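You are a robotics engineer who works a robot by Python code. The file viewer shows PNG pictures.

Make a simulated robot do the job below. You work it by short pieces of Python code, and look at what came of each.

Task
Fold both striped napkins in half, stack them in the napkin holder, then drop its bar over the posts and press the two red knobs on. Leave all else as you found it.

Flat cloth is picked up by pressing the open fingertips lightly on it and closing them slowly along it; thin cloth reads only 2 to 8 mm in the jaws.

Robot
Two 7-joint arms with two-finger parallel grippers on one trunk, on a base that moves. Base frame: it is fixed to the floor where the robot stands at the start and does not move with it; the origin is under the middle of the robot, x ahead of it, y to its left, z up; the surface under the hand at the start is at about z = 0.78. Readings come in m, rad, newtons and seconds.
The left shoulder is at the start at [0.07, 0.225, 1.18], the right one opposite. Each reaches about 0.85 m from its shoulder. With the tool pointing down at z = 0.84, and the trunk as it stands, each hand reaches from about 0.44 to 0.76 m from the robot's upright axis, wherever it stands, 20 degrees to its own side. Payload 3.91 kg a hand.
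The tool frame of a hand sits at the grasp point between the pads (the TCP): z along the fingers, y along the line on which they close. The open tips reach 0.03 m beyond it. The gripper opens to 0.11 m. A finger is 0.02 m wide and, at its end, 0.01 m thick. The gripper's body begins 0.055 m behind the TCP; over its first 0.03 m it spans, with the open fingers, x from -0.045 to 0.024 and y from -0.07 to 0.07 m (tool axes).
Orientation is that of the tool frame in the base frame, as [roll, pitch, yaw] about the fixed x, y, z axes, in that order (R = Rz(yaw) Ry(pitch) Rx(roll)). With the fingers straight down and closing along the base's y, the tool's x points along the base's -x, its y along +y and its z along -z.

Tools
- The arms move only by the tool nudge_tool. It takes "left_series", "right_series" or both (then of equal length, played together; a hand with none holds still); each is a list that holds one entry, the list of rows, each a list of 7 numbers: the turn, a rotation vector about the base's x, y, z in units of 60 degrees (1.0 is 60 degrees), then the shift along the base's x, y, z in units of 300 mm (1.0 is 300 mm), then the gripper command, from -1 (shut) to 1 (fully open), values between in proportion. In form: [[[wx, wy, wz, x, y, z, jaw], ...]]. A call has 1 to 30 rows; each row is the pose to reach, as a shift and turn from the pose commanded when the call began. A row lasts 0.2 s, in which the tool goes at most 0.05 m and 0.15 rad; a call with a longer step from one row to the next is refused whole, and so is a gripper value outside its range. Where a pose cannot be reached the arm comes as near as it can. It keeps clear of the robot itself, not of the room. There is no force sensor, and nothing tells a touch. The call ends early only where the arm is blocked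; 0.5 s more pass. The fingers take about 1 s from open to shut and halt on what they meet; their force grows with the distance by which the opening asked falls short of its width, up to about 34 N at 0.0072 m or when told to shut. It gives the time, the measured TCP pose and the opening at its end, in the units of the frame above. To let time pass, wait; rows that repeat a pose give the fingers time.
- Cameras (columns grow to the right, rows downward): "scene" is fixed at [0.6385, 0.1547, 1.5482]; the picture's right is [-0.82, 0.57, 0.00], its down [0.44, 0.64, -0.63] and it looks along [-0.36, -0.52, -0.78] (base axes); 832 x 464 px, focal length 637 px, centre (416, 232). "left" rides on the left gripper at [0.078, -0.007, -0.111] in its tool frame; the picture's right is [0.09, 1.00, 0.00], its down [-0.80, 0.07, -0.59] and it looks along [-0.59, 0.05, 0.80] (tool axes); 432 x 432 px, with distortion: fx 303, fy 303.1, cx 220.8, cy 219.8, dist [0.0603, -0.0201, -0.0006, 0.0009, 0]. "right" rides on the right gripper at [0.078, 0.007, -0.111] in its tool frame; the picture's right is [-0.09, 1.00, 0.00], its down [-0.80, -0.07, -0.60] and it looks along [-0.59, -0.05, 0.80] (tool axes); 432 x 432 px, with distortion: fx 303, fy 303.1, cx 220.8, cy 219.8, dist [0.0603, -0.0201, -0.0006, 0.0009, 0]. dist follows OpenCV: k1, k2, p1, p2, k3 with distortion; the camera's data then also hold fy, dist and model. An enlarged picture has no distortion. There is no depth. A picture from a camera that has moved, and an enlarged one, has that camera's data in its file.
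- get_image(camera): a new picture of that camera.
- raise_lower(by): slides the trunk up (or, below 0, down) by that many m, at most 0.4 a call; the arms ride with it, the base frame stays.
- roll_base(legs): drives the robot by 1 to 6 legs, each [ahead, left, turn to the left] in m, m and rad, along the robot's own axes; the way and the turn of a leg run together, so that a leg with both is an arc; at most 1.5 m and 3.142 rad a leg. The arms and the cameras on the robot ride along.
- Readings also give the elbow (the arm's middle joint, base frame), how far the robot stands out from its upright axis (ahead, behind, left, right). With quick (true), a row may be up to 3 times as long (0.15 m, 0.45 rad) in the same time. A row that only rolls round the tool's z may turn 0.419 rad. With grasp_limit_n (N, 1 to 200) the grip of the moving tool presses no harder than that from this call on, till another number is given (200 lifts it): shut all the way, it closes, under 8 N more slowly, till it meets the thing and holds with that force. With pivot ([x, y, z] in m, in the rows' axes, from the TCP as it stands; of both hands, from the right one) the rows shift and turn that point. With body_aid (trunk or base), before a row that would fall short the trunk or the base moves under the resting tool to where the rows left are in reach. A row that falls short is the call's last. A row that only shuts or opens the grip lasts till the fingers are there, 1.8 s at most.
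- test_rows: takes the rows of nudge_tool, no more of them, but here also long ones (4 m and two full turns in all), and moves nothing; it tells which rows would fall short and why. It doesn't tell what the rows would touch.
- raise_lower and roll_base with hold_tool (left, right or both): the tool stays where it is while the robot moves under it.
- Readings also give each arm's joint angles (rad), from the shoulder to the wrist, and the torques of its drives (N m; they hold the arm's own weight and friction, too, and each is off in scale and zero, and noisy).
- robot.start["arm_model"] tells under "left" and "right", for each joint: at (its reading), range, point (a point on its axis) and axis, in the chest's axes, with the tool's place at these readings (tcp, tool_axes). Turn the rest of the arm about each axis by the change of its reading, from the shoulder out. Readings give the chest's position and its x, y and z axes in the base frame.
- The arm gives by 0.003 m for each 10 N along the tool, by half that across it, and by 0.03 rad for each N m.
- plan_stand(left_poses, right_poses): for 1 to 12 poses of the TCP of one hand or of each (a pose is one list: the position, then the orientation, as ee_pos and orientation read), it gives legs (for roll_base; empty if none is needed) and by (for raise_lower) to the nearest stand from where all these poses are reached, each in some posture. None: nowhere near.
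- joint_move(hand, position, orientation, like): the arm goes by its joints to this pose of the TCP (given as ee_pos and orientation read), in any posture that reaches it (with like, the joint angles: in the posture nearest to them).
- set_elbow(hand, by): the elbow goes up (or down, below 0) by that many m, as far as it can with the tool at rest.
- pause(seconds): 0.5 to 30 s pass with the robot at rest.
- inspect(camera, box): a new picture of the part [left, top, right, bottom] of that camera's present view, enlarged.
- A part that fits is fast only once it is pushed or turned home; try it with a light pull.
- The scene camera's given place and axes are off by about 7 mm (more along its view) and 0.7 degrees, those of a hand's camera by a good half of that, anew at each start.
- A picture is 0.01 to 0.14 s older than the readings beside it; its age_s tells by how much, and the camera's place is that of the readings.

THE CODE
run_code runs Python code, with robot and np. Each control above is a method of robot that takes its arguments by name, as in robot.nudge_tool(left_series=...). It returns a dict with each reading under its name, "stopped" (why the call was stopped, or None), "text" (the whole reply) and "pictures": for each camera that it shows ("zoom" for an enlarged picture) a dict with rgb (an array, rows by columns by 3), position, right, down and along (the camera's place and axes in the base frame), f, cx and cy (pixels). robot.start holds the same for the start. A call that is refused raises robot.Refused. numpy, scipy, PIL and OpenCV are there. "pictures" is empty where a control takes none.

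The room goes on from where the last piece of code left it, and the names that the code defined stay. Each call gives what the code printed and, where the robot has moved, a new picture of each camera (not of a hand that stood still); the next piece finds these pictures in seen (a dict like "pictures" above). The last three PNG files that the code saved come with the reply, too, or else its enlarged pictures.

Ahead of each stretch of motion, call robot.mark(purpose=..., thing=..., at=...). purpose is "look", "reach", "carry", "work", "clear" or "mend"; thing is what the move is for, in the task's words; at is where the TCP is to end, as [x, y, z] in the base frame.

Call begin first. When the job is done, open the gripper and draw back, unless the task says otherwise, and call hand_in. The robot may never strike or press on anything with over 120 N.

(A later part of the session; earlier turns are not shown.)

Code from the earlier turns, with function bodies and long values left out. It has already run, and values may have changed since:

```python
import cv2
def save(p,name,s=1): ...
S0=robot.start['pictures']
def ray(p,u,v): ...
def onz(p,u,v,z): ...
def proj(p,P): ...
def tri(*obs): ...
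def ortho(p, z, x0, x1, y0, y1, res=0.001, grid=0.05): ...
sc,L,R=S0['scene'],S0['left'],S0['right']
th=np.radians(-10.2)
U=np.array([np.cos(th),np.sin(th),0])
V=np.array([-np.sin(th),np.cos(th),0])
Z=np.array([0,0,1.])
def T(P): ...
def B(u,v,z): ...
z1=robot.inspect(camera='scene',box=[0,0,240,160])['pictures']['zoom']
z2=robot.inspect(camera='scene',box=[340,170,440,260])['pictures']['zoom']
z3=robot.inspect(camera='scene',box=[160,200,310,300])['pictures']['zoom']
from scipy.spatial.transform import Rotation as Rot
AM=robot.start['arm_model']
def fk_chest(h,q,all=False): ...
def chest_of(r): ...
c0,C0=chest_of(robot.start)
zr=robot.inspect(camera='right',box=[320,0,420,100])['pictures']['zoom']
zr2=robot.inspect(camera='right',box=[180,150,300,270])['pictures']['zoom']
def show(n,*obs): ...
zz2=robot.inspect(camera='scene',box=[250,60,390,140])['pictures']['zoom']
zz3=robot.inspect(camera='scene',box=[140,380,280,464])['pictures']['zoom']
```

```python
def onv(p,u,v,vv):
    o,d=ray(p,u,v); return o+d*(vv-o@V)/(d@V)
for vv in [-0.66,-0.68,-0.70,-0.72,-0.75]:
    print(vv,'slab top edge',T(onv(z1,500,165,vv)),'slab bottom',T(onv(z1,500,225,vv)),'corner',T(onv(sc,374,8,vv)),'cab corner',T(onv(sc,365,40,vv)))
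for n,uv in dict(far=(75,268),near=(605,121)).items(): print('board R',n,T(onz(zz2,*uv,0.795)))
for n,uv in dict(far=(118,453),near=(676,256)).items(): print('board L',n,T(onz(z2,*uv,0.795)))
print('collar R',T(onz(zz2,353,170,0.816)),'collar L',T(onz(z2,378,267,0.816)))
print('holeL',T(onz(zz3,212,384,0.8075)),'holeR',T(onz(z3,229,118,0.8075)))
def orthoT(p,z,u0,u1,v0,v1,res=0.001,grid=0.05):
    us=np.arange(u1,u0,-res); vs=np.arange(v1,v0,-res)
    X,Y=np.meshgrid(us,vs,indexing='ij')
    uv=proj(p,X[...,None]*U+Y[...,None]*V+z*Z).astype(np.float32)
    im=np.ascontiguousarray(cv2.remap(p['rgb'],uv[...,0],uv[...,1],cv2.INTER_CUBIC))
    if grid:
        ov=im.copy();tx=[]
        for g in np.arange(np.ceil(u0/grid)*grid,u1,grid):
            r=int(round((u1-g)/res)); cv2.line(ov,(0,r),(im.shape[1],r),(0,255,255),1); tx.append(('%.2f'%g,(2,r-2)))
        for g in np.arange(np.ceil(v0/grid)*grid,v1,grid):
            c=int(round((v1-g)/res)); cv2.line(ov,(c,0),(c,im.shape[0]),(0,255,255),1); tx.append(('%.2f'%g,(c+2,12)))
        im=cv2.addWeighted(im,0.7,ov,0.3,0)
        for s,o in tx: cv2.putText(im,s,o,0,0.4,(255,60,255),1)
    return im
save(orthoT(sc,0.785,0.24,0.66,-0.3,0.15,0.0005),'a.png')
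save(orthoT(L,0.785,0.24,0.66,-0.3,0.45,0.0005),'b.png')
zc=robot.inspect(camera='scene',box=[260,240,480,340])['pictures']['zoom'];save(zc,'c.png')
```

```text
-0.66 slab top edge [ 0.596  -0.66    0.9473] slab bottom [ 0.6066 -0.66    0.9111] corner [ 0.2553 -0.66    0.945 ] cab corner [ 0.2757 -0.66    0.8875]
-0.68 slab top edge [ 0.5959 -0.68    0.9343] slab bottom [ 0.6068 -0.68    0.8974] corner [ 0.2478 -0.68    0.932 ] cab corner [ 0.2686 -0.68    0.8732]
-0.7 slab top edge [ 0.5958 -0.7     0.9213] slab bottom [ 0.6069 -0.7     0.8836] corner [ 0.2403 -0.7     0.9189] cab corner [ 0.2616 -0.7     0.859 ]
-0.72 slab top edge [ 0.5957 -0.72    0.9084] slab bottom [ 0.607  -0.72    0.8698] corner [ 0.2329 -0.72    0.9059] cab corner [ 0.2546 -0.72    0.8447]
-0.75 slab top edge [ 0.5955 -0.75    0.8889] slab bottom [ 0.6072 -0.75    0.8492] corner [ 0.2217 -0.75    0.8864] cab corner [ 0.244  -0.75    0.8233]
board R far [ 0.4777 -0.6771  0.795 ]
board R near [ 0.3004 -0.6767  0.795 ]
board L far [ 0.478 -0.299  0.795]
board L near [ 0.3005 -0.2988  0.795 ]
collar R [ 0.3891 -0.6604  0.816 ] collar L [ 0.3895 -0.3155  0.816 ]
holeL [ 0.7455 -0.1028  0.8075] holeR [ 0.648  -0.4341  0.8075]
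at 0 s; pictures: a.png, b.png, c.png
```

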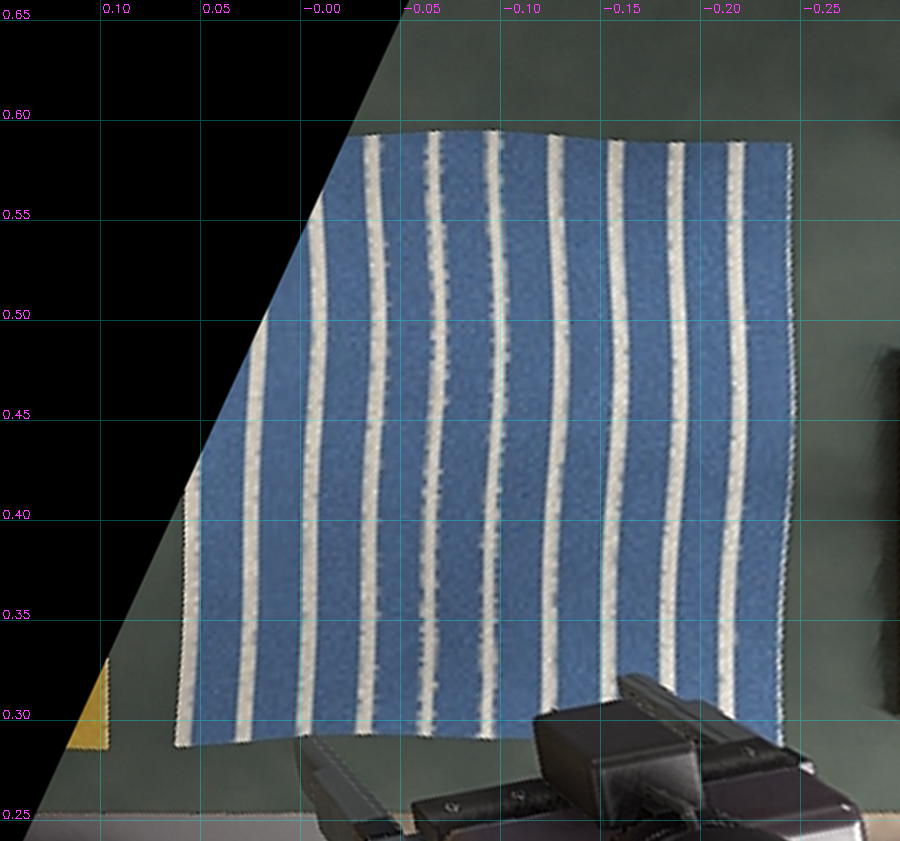

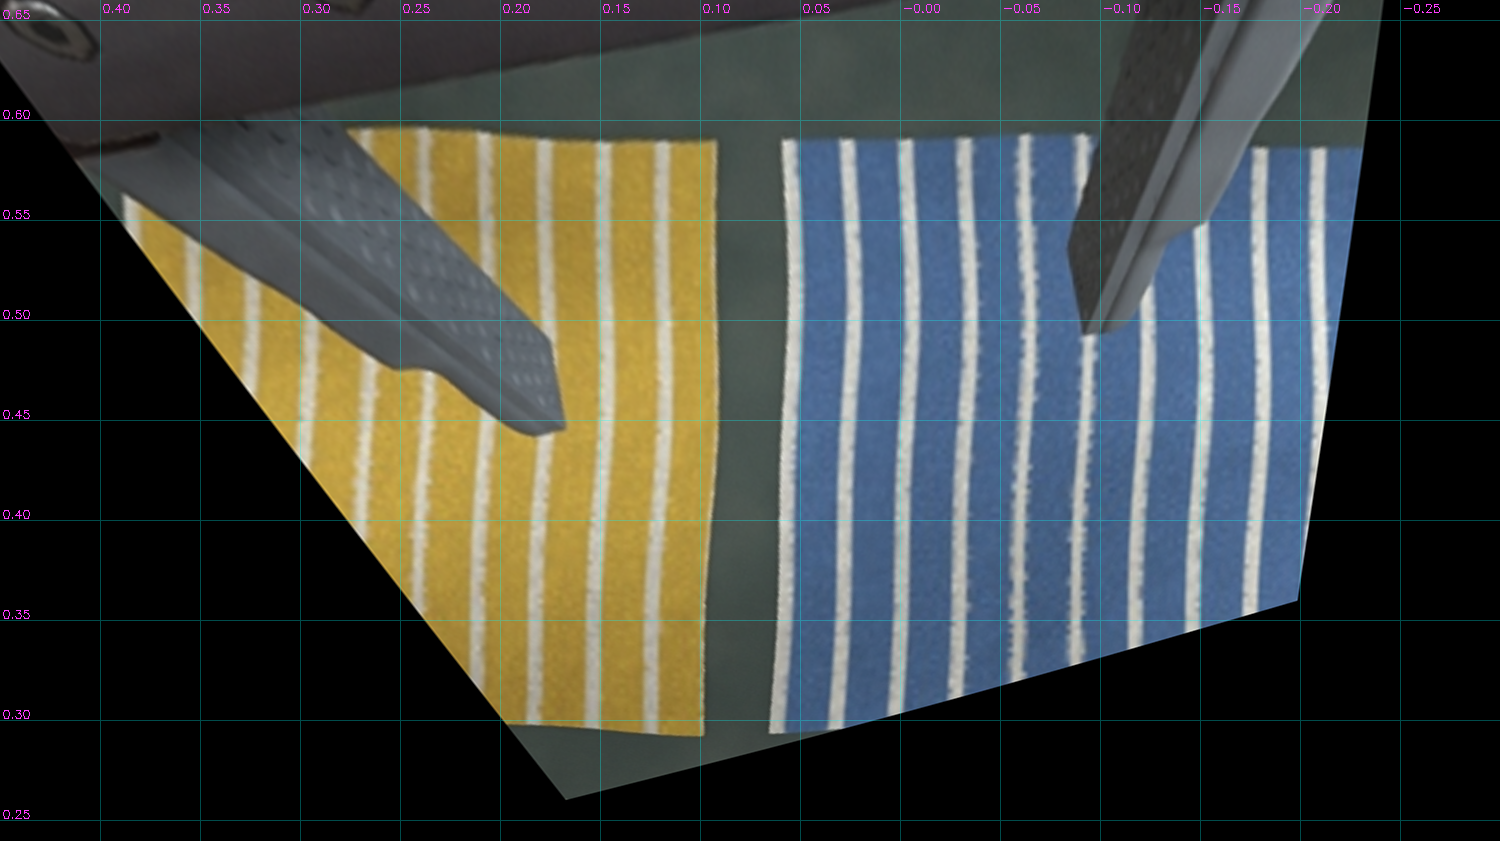

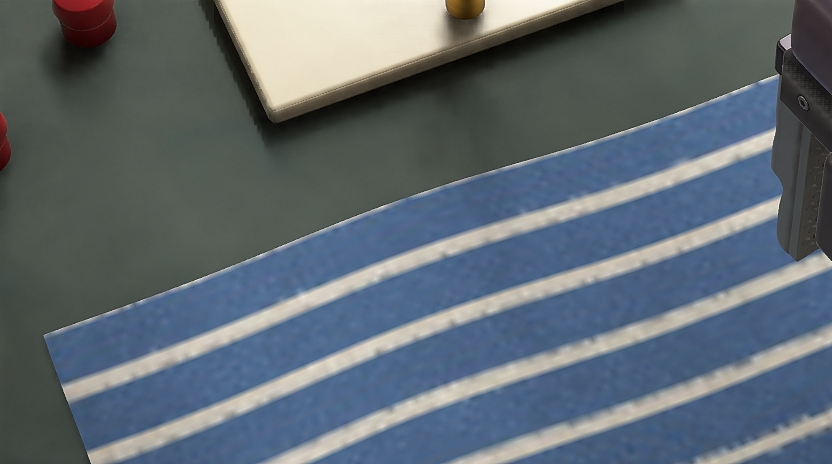

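```python
RT=np.stack([U,V,Z],1)
D0=np.diag([-1.,1,-1])
def Rtool(yaw,tilt=0,roll=0):
    # table axes; tilt>0: fingers point away from the robot (about v); roll about u
    return Rot.from_euler('y',-np.radians(tilt)).as_matrix()@Rot.from_euler('x',np.radians(roll)).as_matrix()@Rot.from_euler('z',np.radians(yaw)).as_matrix()@D0
LIM={h:np.array(AM[h]['range']) for h in AM}
def ik(h,P,Rm,q0,w=1e-3,qref=None,it=60):
    q=np.array(q0,float);lo,hi=LIM[h][:,0],LIM[h][:,1]
    for _ in range(it):
        p,r,pts,ax=fk_chest(h,q,True)
        e=np.r_[P-p,0.3*Rot.from_matrix(Rm@r.T).as_rotvec()]
        J=np.vstack([np.cross(ax,p-pts).T,0.3*ax.T])
        if np.linalg.norm(e)<1e-5:break
        act=np.ones(7,bool)
        for _2 in range(3):
            Jm=J*act;dq=Jm.T@np.linalg.solve(Jm@Jm.T+1e-4*np.eye(6),e)
            bad=((q<=lo+1e-6)&(dq<0))|((q>=hi-1e-6)&(dq>0))
            if not bad.any():break
            act&=~bad
        s=min(1,0.4/max(1e-9,np.abs(dq).max()));q=np.clip(q+s*dq,lo,hi)
    p,r,pts,ax=fk_chest(h,q,True)
    return q,np.linalg.norm(np.r_[P-p,0.3*Rot.from_matrix(Rm@r.T).as_rotvec()]),pts
rng=np.random.default_rng(0)
def family(h,P,Rm,n=40):
    out=[]
    for i in range(n):
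        q0=rng.uniform(LIM[h][:,0],LIM[h][:,1])*0.7
        q,e,pts=ik(h,np.array(P),Rm,q0)
        if e<1e-3: out.append((min((q-LIM[h][:,0]).min(),(LIM[h][:,1]-q).min()),q,pts[3]))
    return sorted(out,key=lambda a:-a[0])
for zc_ in [1.18,1.3]:
  for du in [0.44,0.52,0.60]:
    for h,dv,yaw in [('left',0.13,90),('left',0.13,-90),('right',-0.13,-90)]:
        f=family(h,[du,dv,0.812-zc_],Rtool(yaw),25)
        if f: print(zc_,du,h,yaw,len(f),'m%.2f'%f[0][0],f[0][1].round(2),(f[0][2]+[0,0,zc_]).round(2),'elbow z range',round(min(a[2][2] for a in f)+zc_,2),round(max(a[2][2] for a in f)+zc_,2))
        else: print(zc_,du,h,yaw,'none')
```

```text
1.18 0.44 left 90 14 m0.21 [ 1.54  0.58 -1.88  1.76 -1.25 -0.08 -1.98] [0.33 0.38 1.17] elbow z range 0.88 1.17
1.18 0.44 left -90 13 m0.40 [ 1.73  0.51 -2.14  1.79 -1.07  0.04  1.25] [0.33 0.36 1.21] elbow z range 0.88 1.21
1.18 0.44 right -90 15 m0.22 [ 1.55  0.59 -1.89  1.76 -1.24 -0.08 -1.98] [ 0.33 -0.37  1.17] elbow z range 0.88 1.17
1.18 0.52 left 90 16 m0.30 [ 1.62  0.41 -2.01  1.42 -1.17  0.11 -2.13] [0.35 0.33 1.19] elbow z range 0.9 1.19
1.18 0.52 left -90 10 m0.16 [ 1.48  0.45 -1.79  1.38 -1.31 -0.03  0.93] [0.34 0.34 1.15] elbow z range 0.9 1.15
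1.18 0.52 right -90 17 m0.10 [ 0.32 -0.06 -0.2   1.57  0.02 -1.9   1.76] [ 0.18 -0.2   0.9 ] elbow z range 0.9 1.27
1.18 0.6 left 90 16 m0.36 [ 1.62  0.17 -2.17  0.96 -1.1   0.37 -2.28] [0.36 0.26 1.19] elbow z range 0.94 1.23
1.18 0.6 left -90 11 m0.36 [ 1.62  0.17 -2.16  0.96 -1.11  0.36  0.85] [0.36 0.26 1.18] elbow z range 0.95 1.18
1.18 0.6 right -90 9 m0.22 [ 0.59 -0.1  -0.13  1.19 -0.04 -1.79  1.77] [ 0.25 -0.19  0.94] elbow z range 0.94 1.11
1.3 0.44 left 90 15 m0.38 [ 0.02  0.   -0.28  1.61  0.11 -1.63  1.74] [0.09 0.22 1.  ] elbow z range 1.0 1.27
1.3 0.44 left -90 20 m0.37 [ 0.02 -0.03 -0.17  1.6  -0.37 -1.63 -1.04] [0.09 0.22 1.  ] elbow z range 1.0 1.28
1.3 0.44 right -90 19 m0.48 [ 1.36  0.47 -2.05  1.51 -0.99 -0.15 -2.1 ] [ 0.33 -0.34  1.23] elbow z range 1.0 1.31
1.3 0.52 left 90 17 m0.41 [ 1.41  0.28 -2.16  1.16 -0.93  0.09 -2.18] [0.35 0.29 1.24] elbow z range 1.02 1.29
1.3 0.52 left -90 14 m0.46 [ 1.39  0.29 -2.11  1.15 -0.96  0.07  0.93] [0.35 0.3  1.24] elbow z range 1.02 1.25
1.3 0.52 right -90 14 m0.38 [ 0.36 -0.02 -0.09  1.19 -0.85 -1.55  2.51] [ 0.19 -0.22  1.03] elbow z range 1.02 1.29
1.3 0.6 left 90 20 m0.40 [ 0.71 -0.   -0.22  0.71 -0.69 -1.35  2.42] [0.28 0.22 1.08] elbow z range 1.06 1.24
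1.3 0.6 left -90 21 m0.45 [ 0.87  0.05 -0.47  0.5  -1.   -1.11 -0.34] [0.31 0.23 1.12] elbow z range 1.06 1.24
1.3 0.6 right -90 24 m0.43 [ 0.76  0.03 -0.28  0.64 -0.84 -1.28  2.57] [ 0.29 -0.23  1.1 ] elbow z range 1.07 1.24
at 0 s; pictures: none, as the robot has not moved
```

```python
from scipy.spatial.transform import Slerp
from scipy.interpolate import PchipInterpolator
last=robot.start
def meas(h,r=None):
    r=r or last
    return np.array(r[h+'_ee_pos']),Rot.from_euler('xyz',r[h+'_orientation']).as_matrix()
cmd={h:list(meas(h))+[0.11] for h in('left','right')}
def jaw(w): return float(np.clip(2*w/0.11-1,-1,1))
def W(u,v,z,yaw,tilt=0,roll=0,w=None): return (B(u,v,z),RT@Rtool(yaw,tilt,roll),w)
def path(h,wps,ns,ease=True,start=None):
    """smooth path through waypoints; ns rows per leg"""
    p0,R0,w0=start or cmd[h]
    P=[p0];RV=[np.zeros(3)];Wd=[w0]
    for p,Rm,w in wps:
        P.append(p);RV.append(Rot.from_matrix(Rm@R0.T).as_rotvec());Wd.append(Wd[-1] if w is None else w)
    t=np.r_[0,np.cumsum(ns)].astype(float);Y=np.c_[P,RV,Wd]
    if ease:
        f=PchipInterpolator(np.r_[-1,t,t[-1]+1],np.vstack([Y[0],Y,Y[-1]]));y=f(np.arange(1,t[-1]+1))
    else:
        y=np.stack([np.interp(np.arange(1,t[-1]+1),t,Y[:,i]) for i in range(7)],1)
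    return [(a[:3],Rot.from_rotvec(a[3:6]).as_matrix()@R0,a[6]) for a in y]
def rows(h,ps):
    p0,R0,_=cmd[h]
    return [[float(x) for x in np.r_[Rot.from_matrix(Rm@R0.T).as_rotvec()/(np.pi/3),(p-p0)/0.3,jaw(w)]] for p,Rm,w in ps]
def steps(h,ps):
    a=[cmd[h]]+list(ps)
    return round(max(np.linalg.norm(x[0]-y[0]) for x,y in zip(a,a[1:])),4),round(max(Rot.from_matrix(x[1]@y[1].T).magnitude() for x,y in zip(a,a[1:])),3)
def test(**k):
    for h in k: print(h,len(k[h]),steps(h,k[h]))
    r=robot.test_rows(**{h+'_series':[rows(h,k[h])] for h in k});print(r['text']);return r
def report(r=None):
    r=r or last
    print('t',r['time_s'],'stopped',r['stopped'],'chest',T(np.array(r['chest position'])),'base',r['robot x, y, heading'])
    for h in('left','right'):
        p,Rm=meas(h,r)
        print(h,'T',T(p),'err mm',(T(p-cmd[h][0])*1000).round(1),'rot err',T(Rot.from_matrix(Rm@cmd[h][1].T).as_rotvec()).round(3),'open',r[h+'_opening'],'\n   q',r[h+'_joint angles'],'elbow',T(np.array(r[h+'_elbow'])).round(2),'\n   tau',r[h+'_joint torques'])
def go(opts={},**k):
    global last
    r=robot.nudge_tool(**{h+'_series':[rows(h,k[h])] for h in k},**opts);last=r
    for h in k: cmd[h]=list(k[h][-1])
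    if r['stopped']: print(r['text'])
    report();return r
def sync(*hs):
    for h in hs or('left','right'):
        p,Rm=meas(h);cmd[h][0]=p;cmd[h][1]=Rm
for zc_ in[1.18,1.28,1.36]:
  for z in[0.812,0.93,1.03]:
    f=[a for a in family('right',B(0.44,0.115,z)-[0,0,zc_],RT@Rtool(-90),30) if a[1][6]>0]
    print(zc_,z,len(f),*( ['m%.2f'%f[0][0],f[0][1].round(2),f[0][2].round(2)] if f else []))
pl=path('left',[W(0.44,0.375,0.93,90,w=0.06)],[24]);pr=path('right',[W(0.44,0.115,0.93,-90,w=0.06)],[24])
test(left=pl,right=pr);
```

```text
1.18 0.812 18 m0.11 [ 0.28 -0.19 -0.55  1.56 -0.04 -1.9   2.36] [ 0.16 -0.16 -0.28]
1.18 0.93 0
1.18 1.03 0
1.28 0.812 18 m0.24 [ 0.24 -0.16 -0.59  1.35  0.11 -1.63  2.25] [ 0.15 -0.16 -0.28]
1.28 0.93 13 m0.06 [ 0.29 -0.2  -0.55  1.59 -0.01 -1.95  2.34] [ 0.17 -0.15 -0.27]
1.28 1.03 0
1.36 0.812 16 m0.26 [ 0.3  -0.14 -0.57  1.07 -0.28 -1.39  2.6 ] [ 0.17 -0.17 -0.28]
1.36 0.93 17 m0.26 [ 0.28 -0.14 -0.68  1.42  0.42 -1.74  2.02] [ 0.16 -0.17 -0.28]
1.36 1.03 11 m0.01 [ 0.31 -0.22 -0.54  1.62 -0.04 -2.    2.36] [ 0.17 -0.15 -0.27]
left 24 (np.float64(0.0237), 0.087)
right 24 (np.float64(0.0338), 0.109)
right hand would fall short: row 10, 11, 12, 13, 14, 15, 16, 17, 18, 19, 20, 21, 22, 23, 24 (row 10: joint 5, 7 at its end (1 is at the shoulder); short by 0.021 m and 0.07 rad; the last pose is in reach with the trunk moved by -0.2 m; with body_aid the robot looks for a place from which the rows are in reach)
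at 0 s; pictures: scene
```

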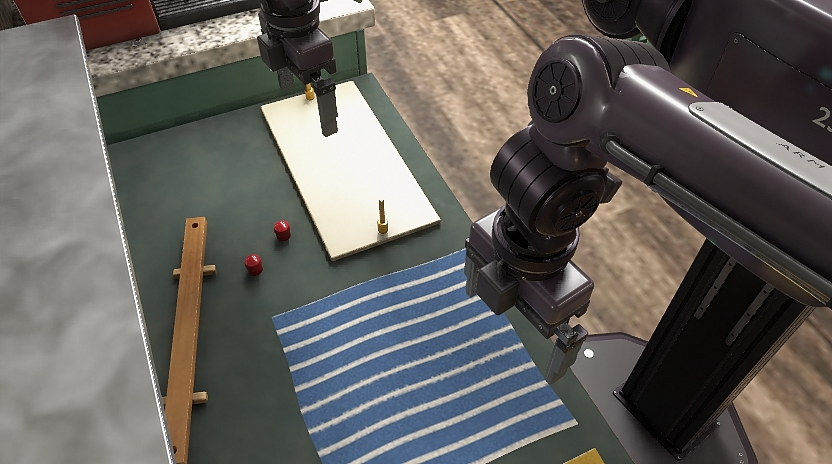

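```python
def to_chest(P,Rm,bu,bv,hd,zc_):
    Rb=Rot.from_euler('z',hd).as_matrix();return Rb.T@(P-B(bu,bv,zc_)),Rb.T@Rm
seedL=[np.array([1.41,0.28,-2.16,1.16,-0.93,0.09,-2.18]),np.array([1.7,0.1,-1.9,1.5,-1.1,0.3,-2.6]),np.array([1.2,0.6,-1.9,1.5,-1.1,-0.3,-2.0])]
seedR=[np.array([0.28,-0.14,-0.68,1.42,0.42,-1.74,2.02]),np.array([0.1,0.1,-0.1,1.5,0,-1.6,1.7]),np.array([0.3,0.,-0.3,1.2,-.3,-1.4,2.2])]
def best(h,w,stand):
    P,Rm=to_chest(w[0],w[1],*stand);b=(-1,None)
    for s in(seedL if h=='left' else seedR):
        q,e,pts=ik(h,P,Rm,s,it=30)
        if e<1e-3:
            m=min((q-LIM[h][:,0]).min(),(LIM[h][:,1]-q).min())
            if m>b[0]:b=(m,q)
    return b
keysY=[('left',W(0.44,0.375,z,90)) for z in(0.812,0.99)]+[('right',W(0.44,0.115,z,-90)) for z in(0.812,0.99)]
keysB=[('left',W(0.44,0.04,z,90)) for z in(0.812,0.99)]+[('right',W(0.44,-0.225,z,-90)) for z in(0.812,0.99)]
keysH=[(h,W(u,v,z,y,t)) for h,v,y in(('left',-0.355,90),('right',-0.62,-90)) for u,z,t in((0.48,0.99,0),(0.42,0.9,20),(0.32,0.83,40))]
for zc_ in(1.34,1.38,1.42):
    print(zc_,'Y',[round(best(h,w,(0,0,0,zc_))[0],2) for h,w in keysY])
    for st in[(0,-0.32,0),(0,-0.32,th),(-0.04,-0.32,th),(0,-0.38,0),(0,-0.26,th)]:
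        print('  ',np.round(st,2),'B',[float(round(best(h,w,(*st,zc_))[0],2)) for h,w in keysB],'H',[float(round(best(h,w,(*st,zc_))[0],2)) for h,w in keysH])
```

```text
1.34 Y [np.float64(0.36), np.float64(0.32), np.float64(0.24), np.float64(0.06)]
   [ 0.   -0.32  0.  ] B [0.37, 0.33, 0.28, 0.04] H [0.14, 0.31, 0.31, 0.0, 0.15, 0.28]
   [ 0.   -0.32 -0.18] B [0.35, 0.29, 0.16, 0.09] H [0.22, 0.38, 0.45, 0.02, 0.3, 0.37]
   [-0.04 -0.32 -0.18] B [0.36, 0.29, 0.1, 0.11] H [0.23, 0.43, 0.46, 0.05, 0.37, 0.5]
   [ 0.   -0.38  0.  ] B [0.27, 0.3, 0.16, 0.09] H [0.24, 0.44, 0.34, -1.0, 0.31, 0.4]
   [ 0.   -0.26 -0.18] B [0.46, 0.34, 0.27, 0.05] H [0.2, 0.25, 0.24, 0.03, 0.23, 0.4]
1.38 Y [np.float64(0.34), np.float64(0.39), np.float64(0.23), np.float64(0.16)]
   [ 0.   -0.32  0.  ] B [0.36, 0.39, 0.27, 0.15] H [0.12, 0.3, 0.28, 0.11, 0.37, 0.32]
   [ 0.   -0.32 -0.18] B [0.34, 0.38, 0.13, 0.17] H [0.28, 0.43, 0.38, 0.12, 0.47, 0.47]
   [-0.04 -0.32 -0.18] B [0.35, 0.39, 0.05, 0.11] H [0.29, 0.44, 0.38, 0.16, 0.5, 0.58]
   [ 0.   -0.38  0.  ] B [0.26, 0.3, 0.13, 0.18] H [0.3, 0.47, 0.24, 0.1, 0.49, 0.49]
   [ 0.   -0.26 -0.18] B [0.43, 0.37, 0.26, 0.15] H [0.18, 0.3, 0.22, 0.14, 0.41, 0.43]
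1.42 Y [np.float64(0.32), np.float64(0.4), np.float64(0.19), np.float64(0.26)]
   [ 0.   -0.32  0.  ] B [0.34, 0.41, 0.24, 0.25] H [0.1, 0.27, 0.22, 0.22, 0.55, 0.4]
   [ 0.   -0.32 -0.18] B [0.33, 0.38, 0.07, 0.16] H [0.34, 0.47, 0.28, 0.23, 0.61, 0.57]
   [-0.04 -0.32 -0.18] B [0.35, 0.39, -1.0, 0.1] H [0.28, 0.44, 0.3, 0.26, 0.61, 0.67]
   [ 0.   -0.38  0.  ] B [0.24, 0.29, 0.08, 0.17] H [0.28, 0.47, 0.16, 0.22, 0.64, 0.55]
   [ 0.   -0.26 -0.18] B [0.4, 0.42, 0.23, 0.26] H [0.17, 0.27, 0.18, 0.24, 0.57, 0.5]
at 0 s; pictures: none, as the robot has not moved
```

```python
def Wt(u,v,z,yaw,tilt=0,roll=0,w=None):
    """waypoint given by the middle of the fingertips"""
    Rm=RT@Rtool(yaw,tilt,roll);return (B(u,v,z)-0.03*Rm[:,2],Rm,w)
def kk(vl,vr,lst): return [(h,Wt(u,v,z,y,t)) for h,v,y in(('left',vl,90),('right',vr,-90)) for u,z,t in lst]
lst=[(0.44,0.783,0),(0.43,0.94,0),(0.255,0.79,50)]
keysY=kk(0.375,0.115,lst);keysB=kk(0.04,-0.225,lst);keysH=kk(-0.355,-0.62,[(0.48,0.96,10),(0.335,0.80,45)])
f2=lambda keys,st:[float(round(best(h,w,st)[0],2)) for h,w in keys]
for zc_ in(1.28,1.33,1.38):
    print(zc_)
    for st in[(-0.08,0.08,th),(-0.12,0.08,th),(-0.16,0.08,th)]:
        print('  ',np.round(st,2),'Y',f2(keysY,(*st,zc_)),'B',f2(keysB,(*st,zc_)))
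    for st in[(-0.08,-0.3,th),(-0.12,-0.3,th)]:
        print('  ',np.round(st,2),'H',f2(keysH,(*st,zc_)),'B',f2(keysB,(*st,zc_)))
for h,w in keysY+keysB:
    m,q=best(h,w,(-0.12,0.08,th,1.33))
    if q is not None: print(h,q.round(2),fk_chest(h,q,True)[2][3].round(2),fk_chest(h,q,True)[2][5].round(2))
```

```text
1.28
   [-0.08  0.08 -0.18] Y [0.42, 0.28, -1.0, 0.17, 0.03, 0.02] B [0.23, 0.17, 0.23, 0.37, -1.0, 0.3]
   [-0.12  0.08 -0.18] Y [0.41, 0.3, -1.0, 0.13, 0.09, 0.08] B [0.0, 0.17, 0.36, 0.43, -1.0, 0.38]
   [-0.16  0.08 -0.18] Y [0.37, 0.3, -1.0, 0.07, 0.08, 0.26] B [-1.0, 0.07, 0.44, 0.52, 0.06, 0.51]
   [-0.08 -0.3  -0.18] H [0.22, 0.34, 0.09, 0.51] B [0.39, 0.29, -1.0, 0.1, 0.07, 0.1]
   [-0.12 -0.3  -0.18] H [0.21, 0.41, 0.15, 0.59] B [0.38, 0.3, -1.0, 0.05, 0.06, 0.16]
1.33
   [-0.08  0.08 -0.18] Y [0.4, 0.36, -1.0, 0.17, 0.15, 0.22] B [0.08, 0.24, 0.38, 0.52, 0.07, 0.4]
   [-0.12  0.08 -0.18] Y [0.39, 0.35, -1.0, 0.11, 0.13, 0.31] B [-1.0, 0.23, 0.36, 0.56, 0.12, 0.5]
   [-0.16  0.08 -0.18] Y [0.31, 0.33, -1.0, -1.0, 0.09, 0.42] B [-1.0, 0.0, 0.34, 0.58, 0.18, 0.61]
   [-0.08 -0.3  -0.18] H [0.29, 0.38, 0.21, 0.57] B [0.38, 0.32, -1.0, 0.09, 0.11, 0.15]
   [-0.12 -0.3  -0.18] H [0.18, 0.37, 0.27, 0.7] B [0.36, 0.33, -1.0, -1.0, 0.05, 0.26]
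1.38
   [-0.08  0.08 -0.18] Y [0.39, 0.42, -1.0, 0.14, 0.18, 0.38] B [-1.0, 0.3, 0.21, 0.58, 0.2, 0.52]
   [-0.12  0.08 -0.18] Y [0.36, 0.42, -1.0, -1.0, 0.13, 0.46] B [-1.0, 0.18, 0.22, 0.59, 0.25, 0.62]
   [-0.16  0.08 -0.18] Y [-1.0, 0.41, -1.0, -1.0, 0.1, 0.5] B [-1.0, -1.0, 0.22, 0.24, 0.31, 0.72]
   [-0.08 -0.3  -0.18] H [0.26, 0.32, 0.34, 0.67] B [0.36, 0.42, -1.0, -1.0, 0.1, 0.33]
   [-0.12 -0.3  -0.18] H [0.14, 0.32, 0.4, 0.78] B [0.33, 0.4, -1.0, -1.0, 0.07, 0.4]
left [ 1.32  0.45 -2.17  0.85 -0.87  0.25 -2.57] [ 0.33  0.34 -0.08] [ 0.56  0.3  -0.33]
left [ 1.74  0.66 -2.21  1.33 -1.07  0.25 -2.45] [0.31 0.4  0.03] [ 0.55  0.3  -0.17]
right [ 0.7  -0.29 -0.4   0.54 -0.18 -1.28  2.23] [ 0.26 -0.13 -0.21] [ 0.56  0.03 -0.33]
right [ 0.58 -0.27 -0.48  1.15  0.28 -1.8   1.84] [ 0.24 -0.13 -0.23] [ 0.55  0.03 -0.17]
right [ 0.03  0.14 -1.39  1.43  1.15 -0.67  1.93] [ 0.08 -0.25 -0.3 ] [ 0.21  0.03 -0.4 ]
left [ 1.56 -0.17 -2.03  0.84 -1.22  0.29 -2.08] [ 0.36  0.16 -0.01] [ 0.55 -0.04 -0.17]
left [ 0.98 -0.02 -2.21  1.5  -0.72 -1.42 -1.79] [ 0.31  0.2  -0.18] [ 0.21 -0.04 -0.4 ]
right [ 0.46  0.15  0.13  0.95 -0.52 -1.41  1.89] [ 0.22 -0.27 -0.25] [ 0.56 -0.31 -0.33]
right [ 0.42  0.05  0.2   1.46 -0.12 -1.89  1.49] [ 0.21 -0.24 -0.26] [ 0.55 -0.31 -0.17]
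right [-0.65  0.78 -0.36  1.84  0.34 -0.29  2.26] [-0.05 -0.43 -0.18] [ 0.21 -0.31 -0.4 ]
at 0 s; pictures: none, as the robot has not moved
```

```python
seedL=[np.array([1.39,0.29,-2.11,1.15,-0.96,0.07,0.93]),np.array([0.3,0.1,-0.3,1.3,-0.4,-1.5,-1.0]),np.array([0.7,0.3,-1.0,1.2,-1.0,-0.9,0.0])]
def kk(vl,vr,lst): return [(h,Wt(u,v,z,y,t)) for h,v,y in(('left',vl,-90),('right',vr,-90)) for u,z,t in lst]
keysY=kk(0.375,0.115,lst);keysB=kk(0.04,-0.225,lst);keysH=kk(-0.355,-0.62,[(0.48,0.96,10),(0.335,0.80,45)])
for zc_ in(1.30,1.34):
    print(zc_)
    for st in[(-0.10,0.08,th),(-0.10,0.12,th),(-0.13,0.10,th)]:
        print('  ',np.round(st,2),'Y',f2(keysY,(*st,zc_)),'B',f2(keysB,(*st,zc_)))
st=(-0.11,0.10,th,1.33)
for h,w in keysY+keysB:
    P,Rm=to_chest(w[0],w[1],*st)
    for s in (seedL[:2] if h=='left' else seedR[:1]):
        q,e,pts=ik(h,P,Rm,s);print(h,T(w[0]).round(2),round(e,3),q.round(2),pts[3].round(2))
```

```text
1.3
   [-0.1   0.08 -0.18] Y [0.45, 0.29, 0.56, 0.15, 0.11, 0.13] B [0.18, 0.17, 0.4, 0.46, 0.02, 0.38]
   [-0.1   0.12 -0.18] Y [0.44, 0.28, 0.52, 0.22, 0.07, 0.25] B [0.05, 0.15, 0.34, 0.48, 0.03, 0.28]
   [-0.13  0.1  -0.18] Y [0.5, 0.29, 0.58, 0.16, 0.14, 0.27] B [0.05, 0.13, 0.37, 0.52, 0.06, 0.41]
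1.34
   [-0.1   0.08 -0.18] Y [0.54, 0.37, 0.61, 0.14, 0.16, 0.3] B [0.12, 0.23, 0.33, 0.55, 0.12, 0.47]
   [-0.1   0.12 -0.18] Y [0.5, 0.36, 0.63, 0.22, 0.17, 0.38] B [0.0, 0.13, 0.3, 0.6, 0.13, 0.39]
   [-0.13  0.1  -0.18] Y [0.53, 0.37, 0.68, 0.13, 0.15, 0.4] B [-1.0, 0.09, 0.35, 0.6, 0.16, 0.51]
left [0.44 0.37 0.81] 0.0 [ 1.35  0.45 -2.22  0.95 -0.84  0.22  0.66] [ 0.33  0.34 -0.07]
left [0.44 0.37 0.81] 0.0 [ 0.4   0.11  0.09  1.04 -0.5  -1.44 -1.2 ] [ 0.2   0.26 -0.27]
left [0.43 0.38 0.97] 0.0 [ 1.7   0.67 -2.13  1.39 -1.12  0.19  0.72] [0.31 0.4  0.02]
left [0.43 0.38 0.97] 0.0 [ 0.43 -0.07  0.31  1.49 -0.57 -1.94 -1.29] [ 0.21  0.21 -0.26]
left [0.23 0.38 0.81] 0.0 [ 0.94  0.91 -2.56  1.8   1.07 -0.78 -0.21] [ 0.21  0.46 -0.13]
left [0.23 0.38 0.81] 0.0 [-0.58  0.82 -0.56  1.87  0.5  -0.35 -0.89] [-0.03  0.44 -0.19]
right [0.44 0.11 0.81] 0.0 [ 0.56 -0.3  -0.35  0.72  0.23 -1.35  1.8 ] [ 0.23 -0.13 -0.23]
right [0.43 0.12 0.97] 0.0 [ 0.53 -0.22 -0.49  1.26  0.28 -1.83  1.83] [ 0.23 -0.15 -0.24]
right [0.23 0.12 0.81] 0.0 [ 0.38  0.23 -1.88  1.46  1.3  -1.02  2.25] [ 0.17 -0.27 -0.28]
left [0.44 0.04 0.81] 0.017 [ 1.24 -0.4  -2.57  0.45 -0.78  0.54  1.25] [ 0.32  0.1  -0.1 ]
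left [0.44 0.04 0.81] 0.0 [ 0.73 -0.34 -0.43  0.46 -0.17 -1.25 -0.87] [ 0.27  0.12 -0.2 ]
left [0.43 0.04 0.97] 0.0 [ 1.53 -0.21 -1.97  0.8  -1.26  0.25  1.06] [ 0.36  0.15 -0.02]
left [0.43 0.04 0.97] 0.0 [ 0.58 -0.33 -0.37  1.12 -0.27 -1.78 -0.82] [ 0.24  0.12 -0.22]
left [0.23 0.04 0.81] 0.0 [ 0.94 -0.1  -2.18  1.43 -0.88 -1.42  1.49] [ 0.3   0.18 -0.18]
left [0.23 0.04 0.81] 0.0 [ 0.54  0.06 -2.08  1.34  1.23 -1.23 -0.68] [ 0.21  0.23 -0.26]
right [ 0.44 -0.23  0.81] 0.0 [ 0.41  0.07  0.19  1.04  0.09 -1.45  1.27] [ 0.2  -0.25 -0.27]
right [ 0.43 -0.22  0.97] 0.0 [ 0.39  0.12  0.12  1.48  0.2  -1.9   1.22] [ 0.2  -0.26 -0.27]
right [ 0.23 -0.22  0.81] 0.0 [-0.77  0.54 -0.06  1.85  0.09 -0.21  2.09] [-0.1  -0.38 -0.2 ]
at 0 s; pictures: none, as the robot has not moved
```

```python
def roll_to(bu,bv,hd=th,**k):
    global last
    c,C=chest_of(last);h0=np.arctan2(C[1,0],C[0,0])
    x,y,_=last['robot x, y, heading']
    d=B(bu,bv,0)[:2]-np.array([x,y]);dh=hd-h0
    if abs(dh)<0.02: dh=0.
    a=-(h0+dh/2);leg=[d[0]*np.cos(a)-d[1]*np.sin(a),d[0]*np.sin(a)+d[1]*np.cos(a),dh]
    print('leg',np.round(leg,4))
    last=robot.roll_base(legs=[[float(x) for x in leg]],**k)
    if not k: sync()
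    if last['stopped']:print(last['text'])
    report();return last
PICS=[('start',S0)]
robot.mark(purpose='reach',thing='yellow striped napkin',at=[float(x) for x in B(0.44,0.375,0.93)])
r=roll_to(-0.10,0.08);PICS.append(('roll1',r['pictures']));print(r['pictures'].keys(),r['stands out'])
last=robot.raise_lower(by=0.15);sync();report()
```

```text
leg [-0.0923  0.0904 -0.178 ]
t 1.9 stopped None chest [-0.0969  0.0794  1.1791] base [-0.0832, 0.0987, -0.176]
left T [0.2703 0.0245 1.0104] err mm [0. 0. 0.] rot err [0. 0. 0.] open 0.1101 
   q [1.988, 0.091, -1.655, 1.792, -1.433, 0.393, -3.0] elbow [0.25 0.32 1.3 ] 
   tau [12.36, 1.77, 7.2, -3.59, 0.02, 0.14, -0.06]
right T [ 0.2633 -0.4138  0.9952] err mm [0. 0. 0.] rot err [0. 0. 0.] open 0.1098 
   q [0.133, 2.002, -0.22, 1.871, -1.367, 0.386, 1.834] elbow [-0.03 -0.42  1.3 ] 
   tau [6.52, 13.3, 7.77, -2.77, 0.04, 0.05, 0.0]
dict_keys([]) [0.416, 0.265, 0.289, 0.572]
t 4.3 stopped None chest [-0.0957  0.0787  1.3304] base [-0.0831, 0.0987, -0.176]
left T [0.2714 0.0236 1.1602] err mm [0. 0. 0.] rot err [0. 0. 0.] open 0.1101 
   q [1.984, 0.093, -1.653, 1.794, -1.433, 0.391, -3.002] elbow [0.25 0.31 1.45] 
   tau [13.26, 2.49, 7.53, -3.01, -0.09, 0.12, 0.02]
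right T [ 0.264  -0.4132  1.1459] err mm [0. 0. 0.] rot err [0. 0. 0.] open 0.1098 
   q [0.136, 2.0, -0.222, 1.873, -1.368, 0.384, 1.836] elbow [-0.03 -0.41  1.45] 
   tau [7.26, 13.91, 7.65, -2.25, -0.15, 0.11, 0.05]
at 4 s; pictures: scene, right, left
```

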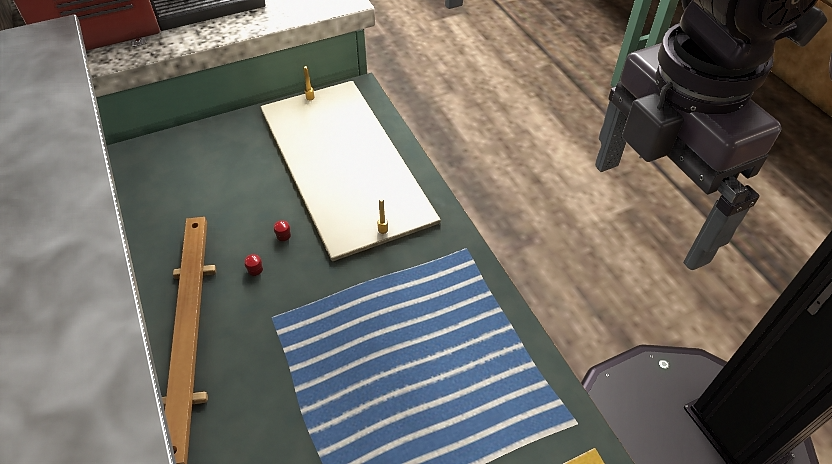

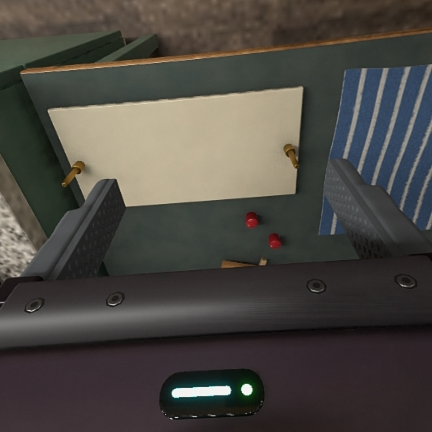

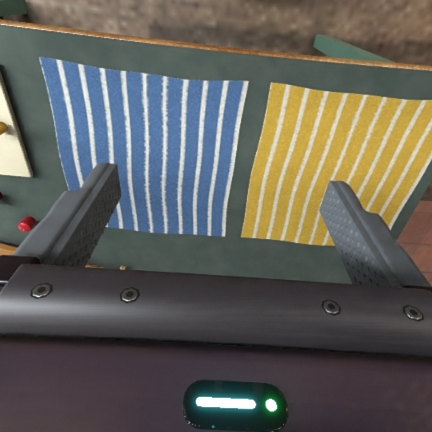

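```python
S1=dict(seen);st1=last
def zoom(cam,box):
    r=robot.inspect(camera=cam,box=[int(round(b)) for b in box]);p=r['pictures']['zoom'];p['cam']=cam;return p
def zat(cam,P,half=25):
    p=robot.get_image(camera=cam)['pictures'][cam];u,v=proj(p,P);H,Wd=p['rgb'].shape[:2]
    hw=half*Wd/H
    u=min(max(u,hw),Wd-hw);v=min(max(v,half),H-half)
    return zoom(cam,[u-hw,v-half,u+hw,v+half])
def sheet(ps,name,cols=3,pts=None):
    ims=[np.ascontiguousarray(p['rgb'].copy()) for p in ps]
    if pts is not None:
        for im,p in zip(ims,ps):
            for P in pts:
                u,v=proj(p,P)
                if 0<=u<im.shape[1] and 0<=v<im.shape[0]: cv2.drawMarker(im,(int(round(u)),int(round(v))),(0,255,255),cv2.MARKER_CROSS,9,1)
    while len(ims)%cols: ims.append(np.zeros_like(ims[0]))
    save(np.vstack([np.hstack(ims[i:i+cols]) for i in range(0,len(ims),cols)]),name)
FE=dict(bNL=B(0.29,0.064,0.783),bNR=B(0.288,-0.238,0.783),bFL=B(0.591,0.06,0.783),bFR=B(0.588,-0.243,0.783),yNR=B(0.29,0.098,0.783),yFR=B(0.59,0.092,0.783),
 hNL=B(0.3005,-0.299,0.795),hFL=B(0.478,-0.299,0.795),hNR=B(0.3004,-0.677,0.795),postL=B(0.389,-0.316,0.862),postR=B(0.389,-0.661,0.862),k1=B(0.528,-0.379,0.81),k2=B(0.584,-0.335,0.81))
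ZL1={n:zat('left',FE[n],36) for n in['bNL','bNR','bFL','yNR','hFL','k2']}
ZR1={n:zat('right',FE[n],36) for n in['bNR','bFR','hNL','hNR','postR','k1']}
ZS1={n:zat('scene',FE[n],39) for n in['bNR','bFR','postR','hNR']}
sheet(list(ZL1.values()),'a.png');sheet(list(ZR1.values()),'b.png');sheet(list(ZS1.values()),'c.png',2)
```

```text
at 4 s; pictures: a.png, b.png, c.png
```

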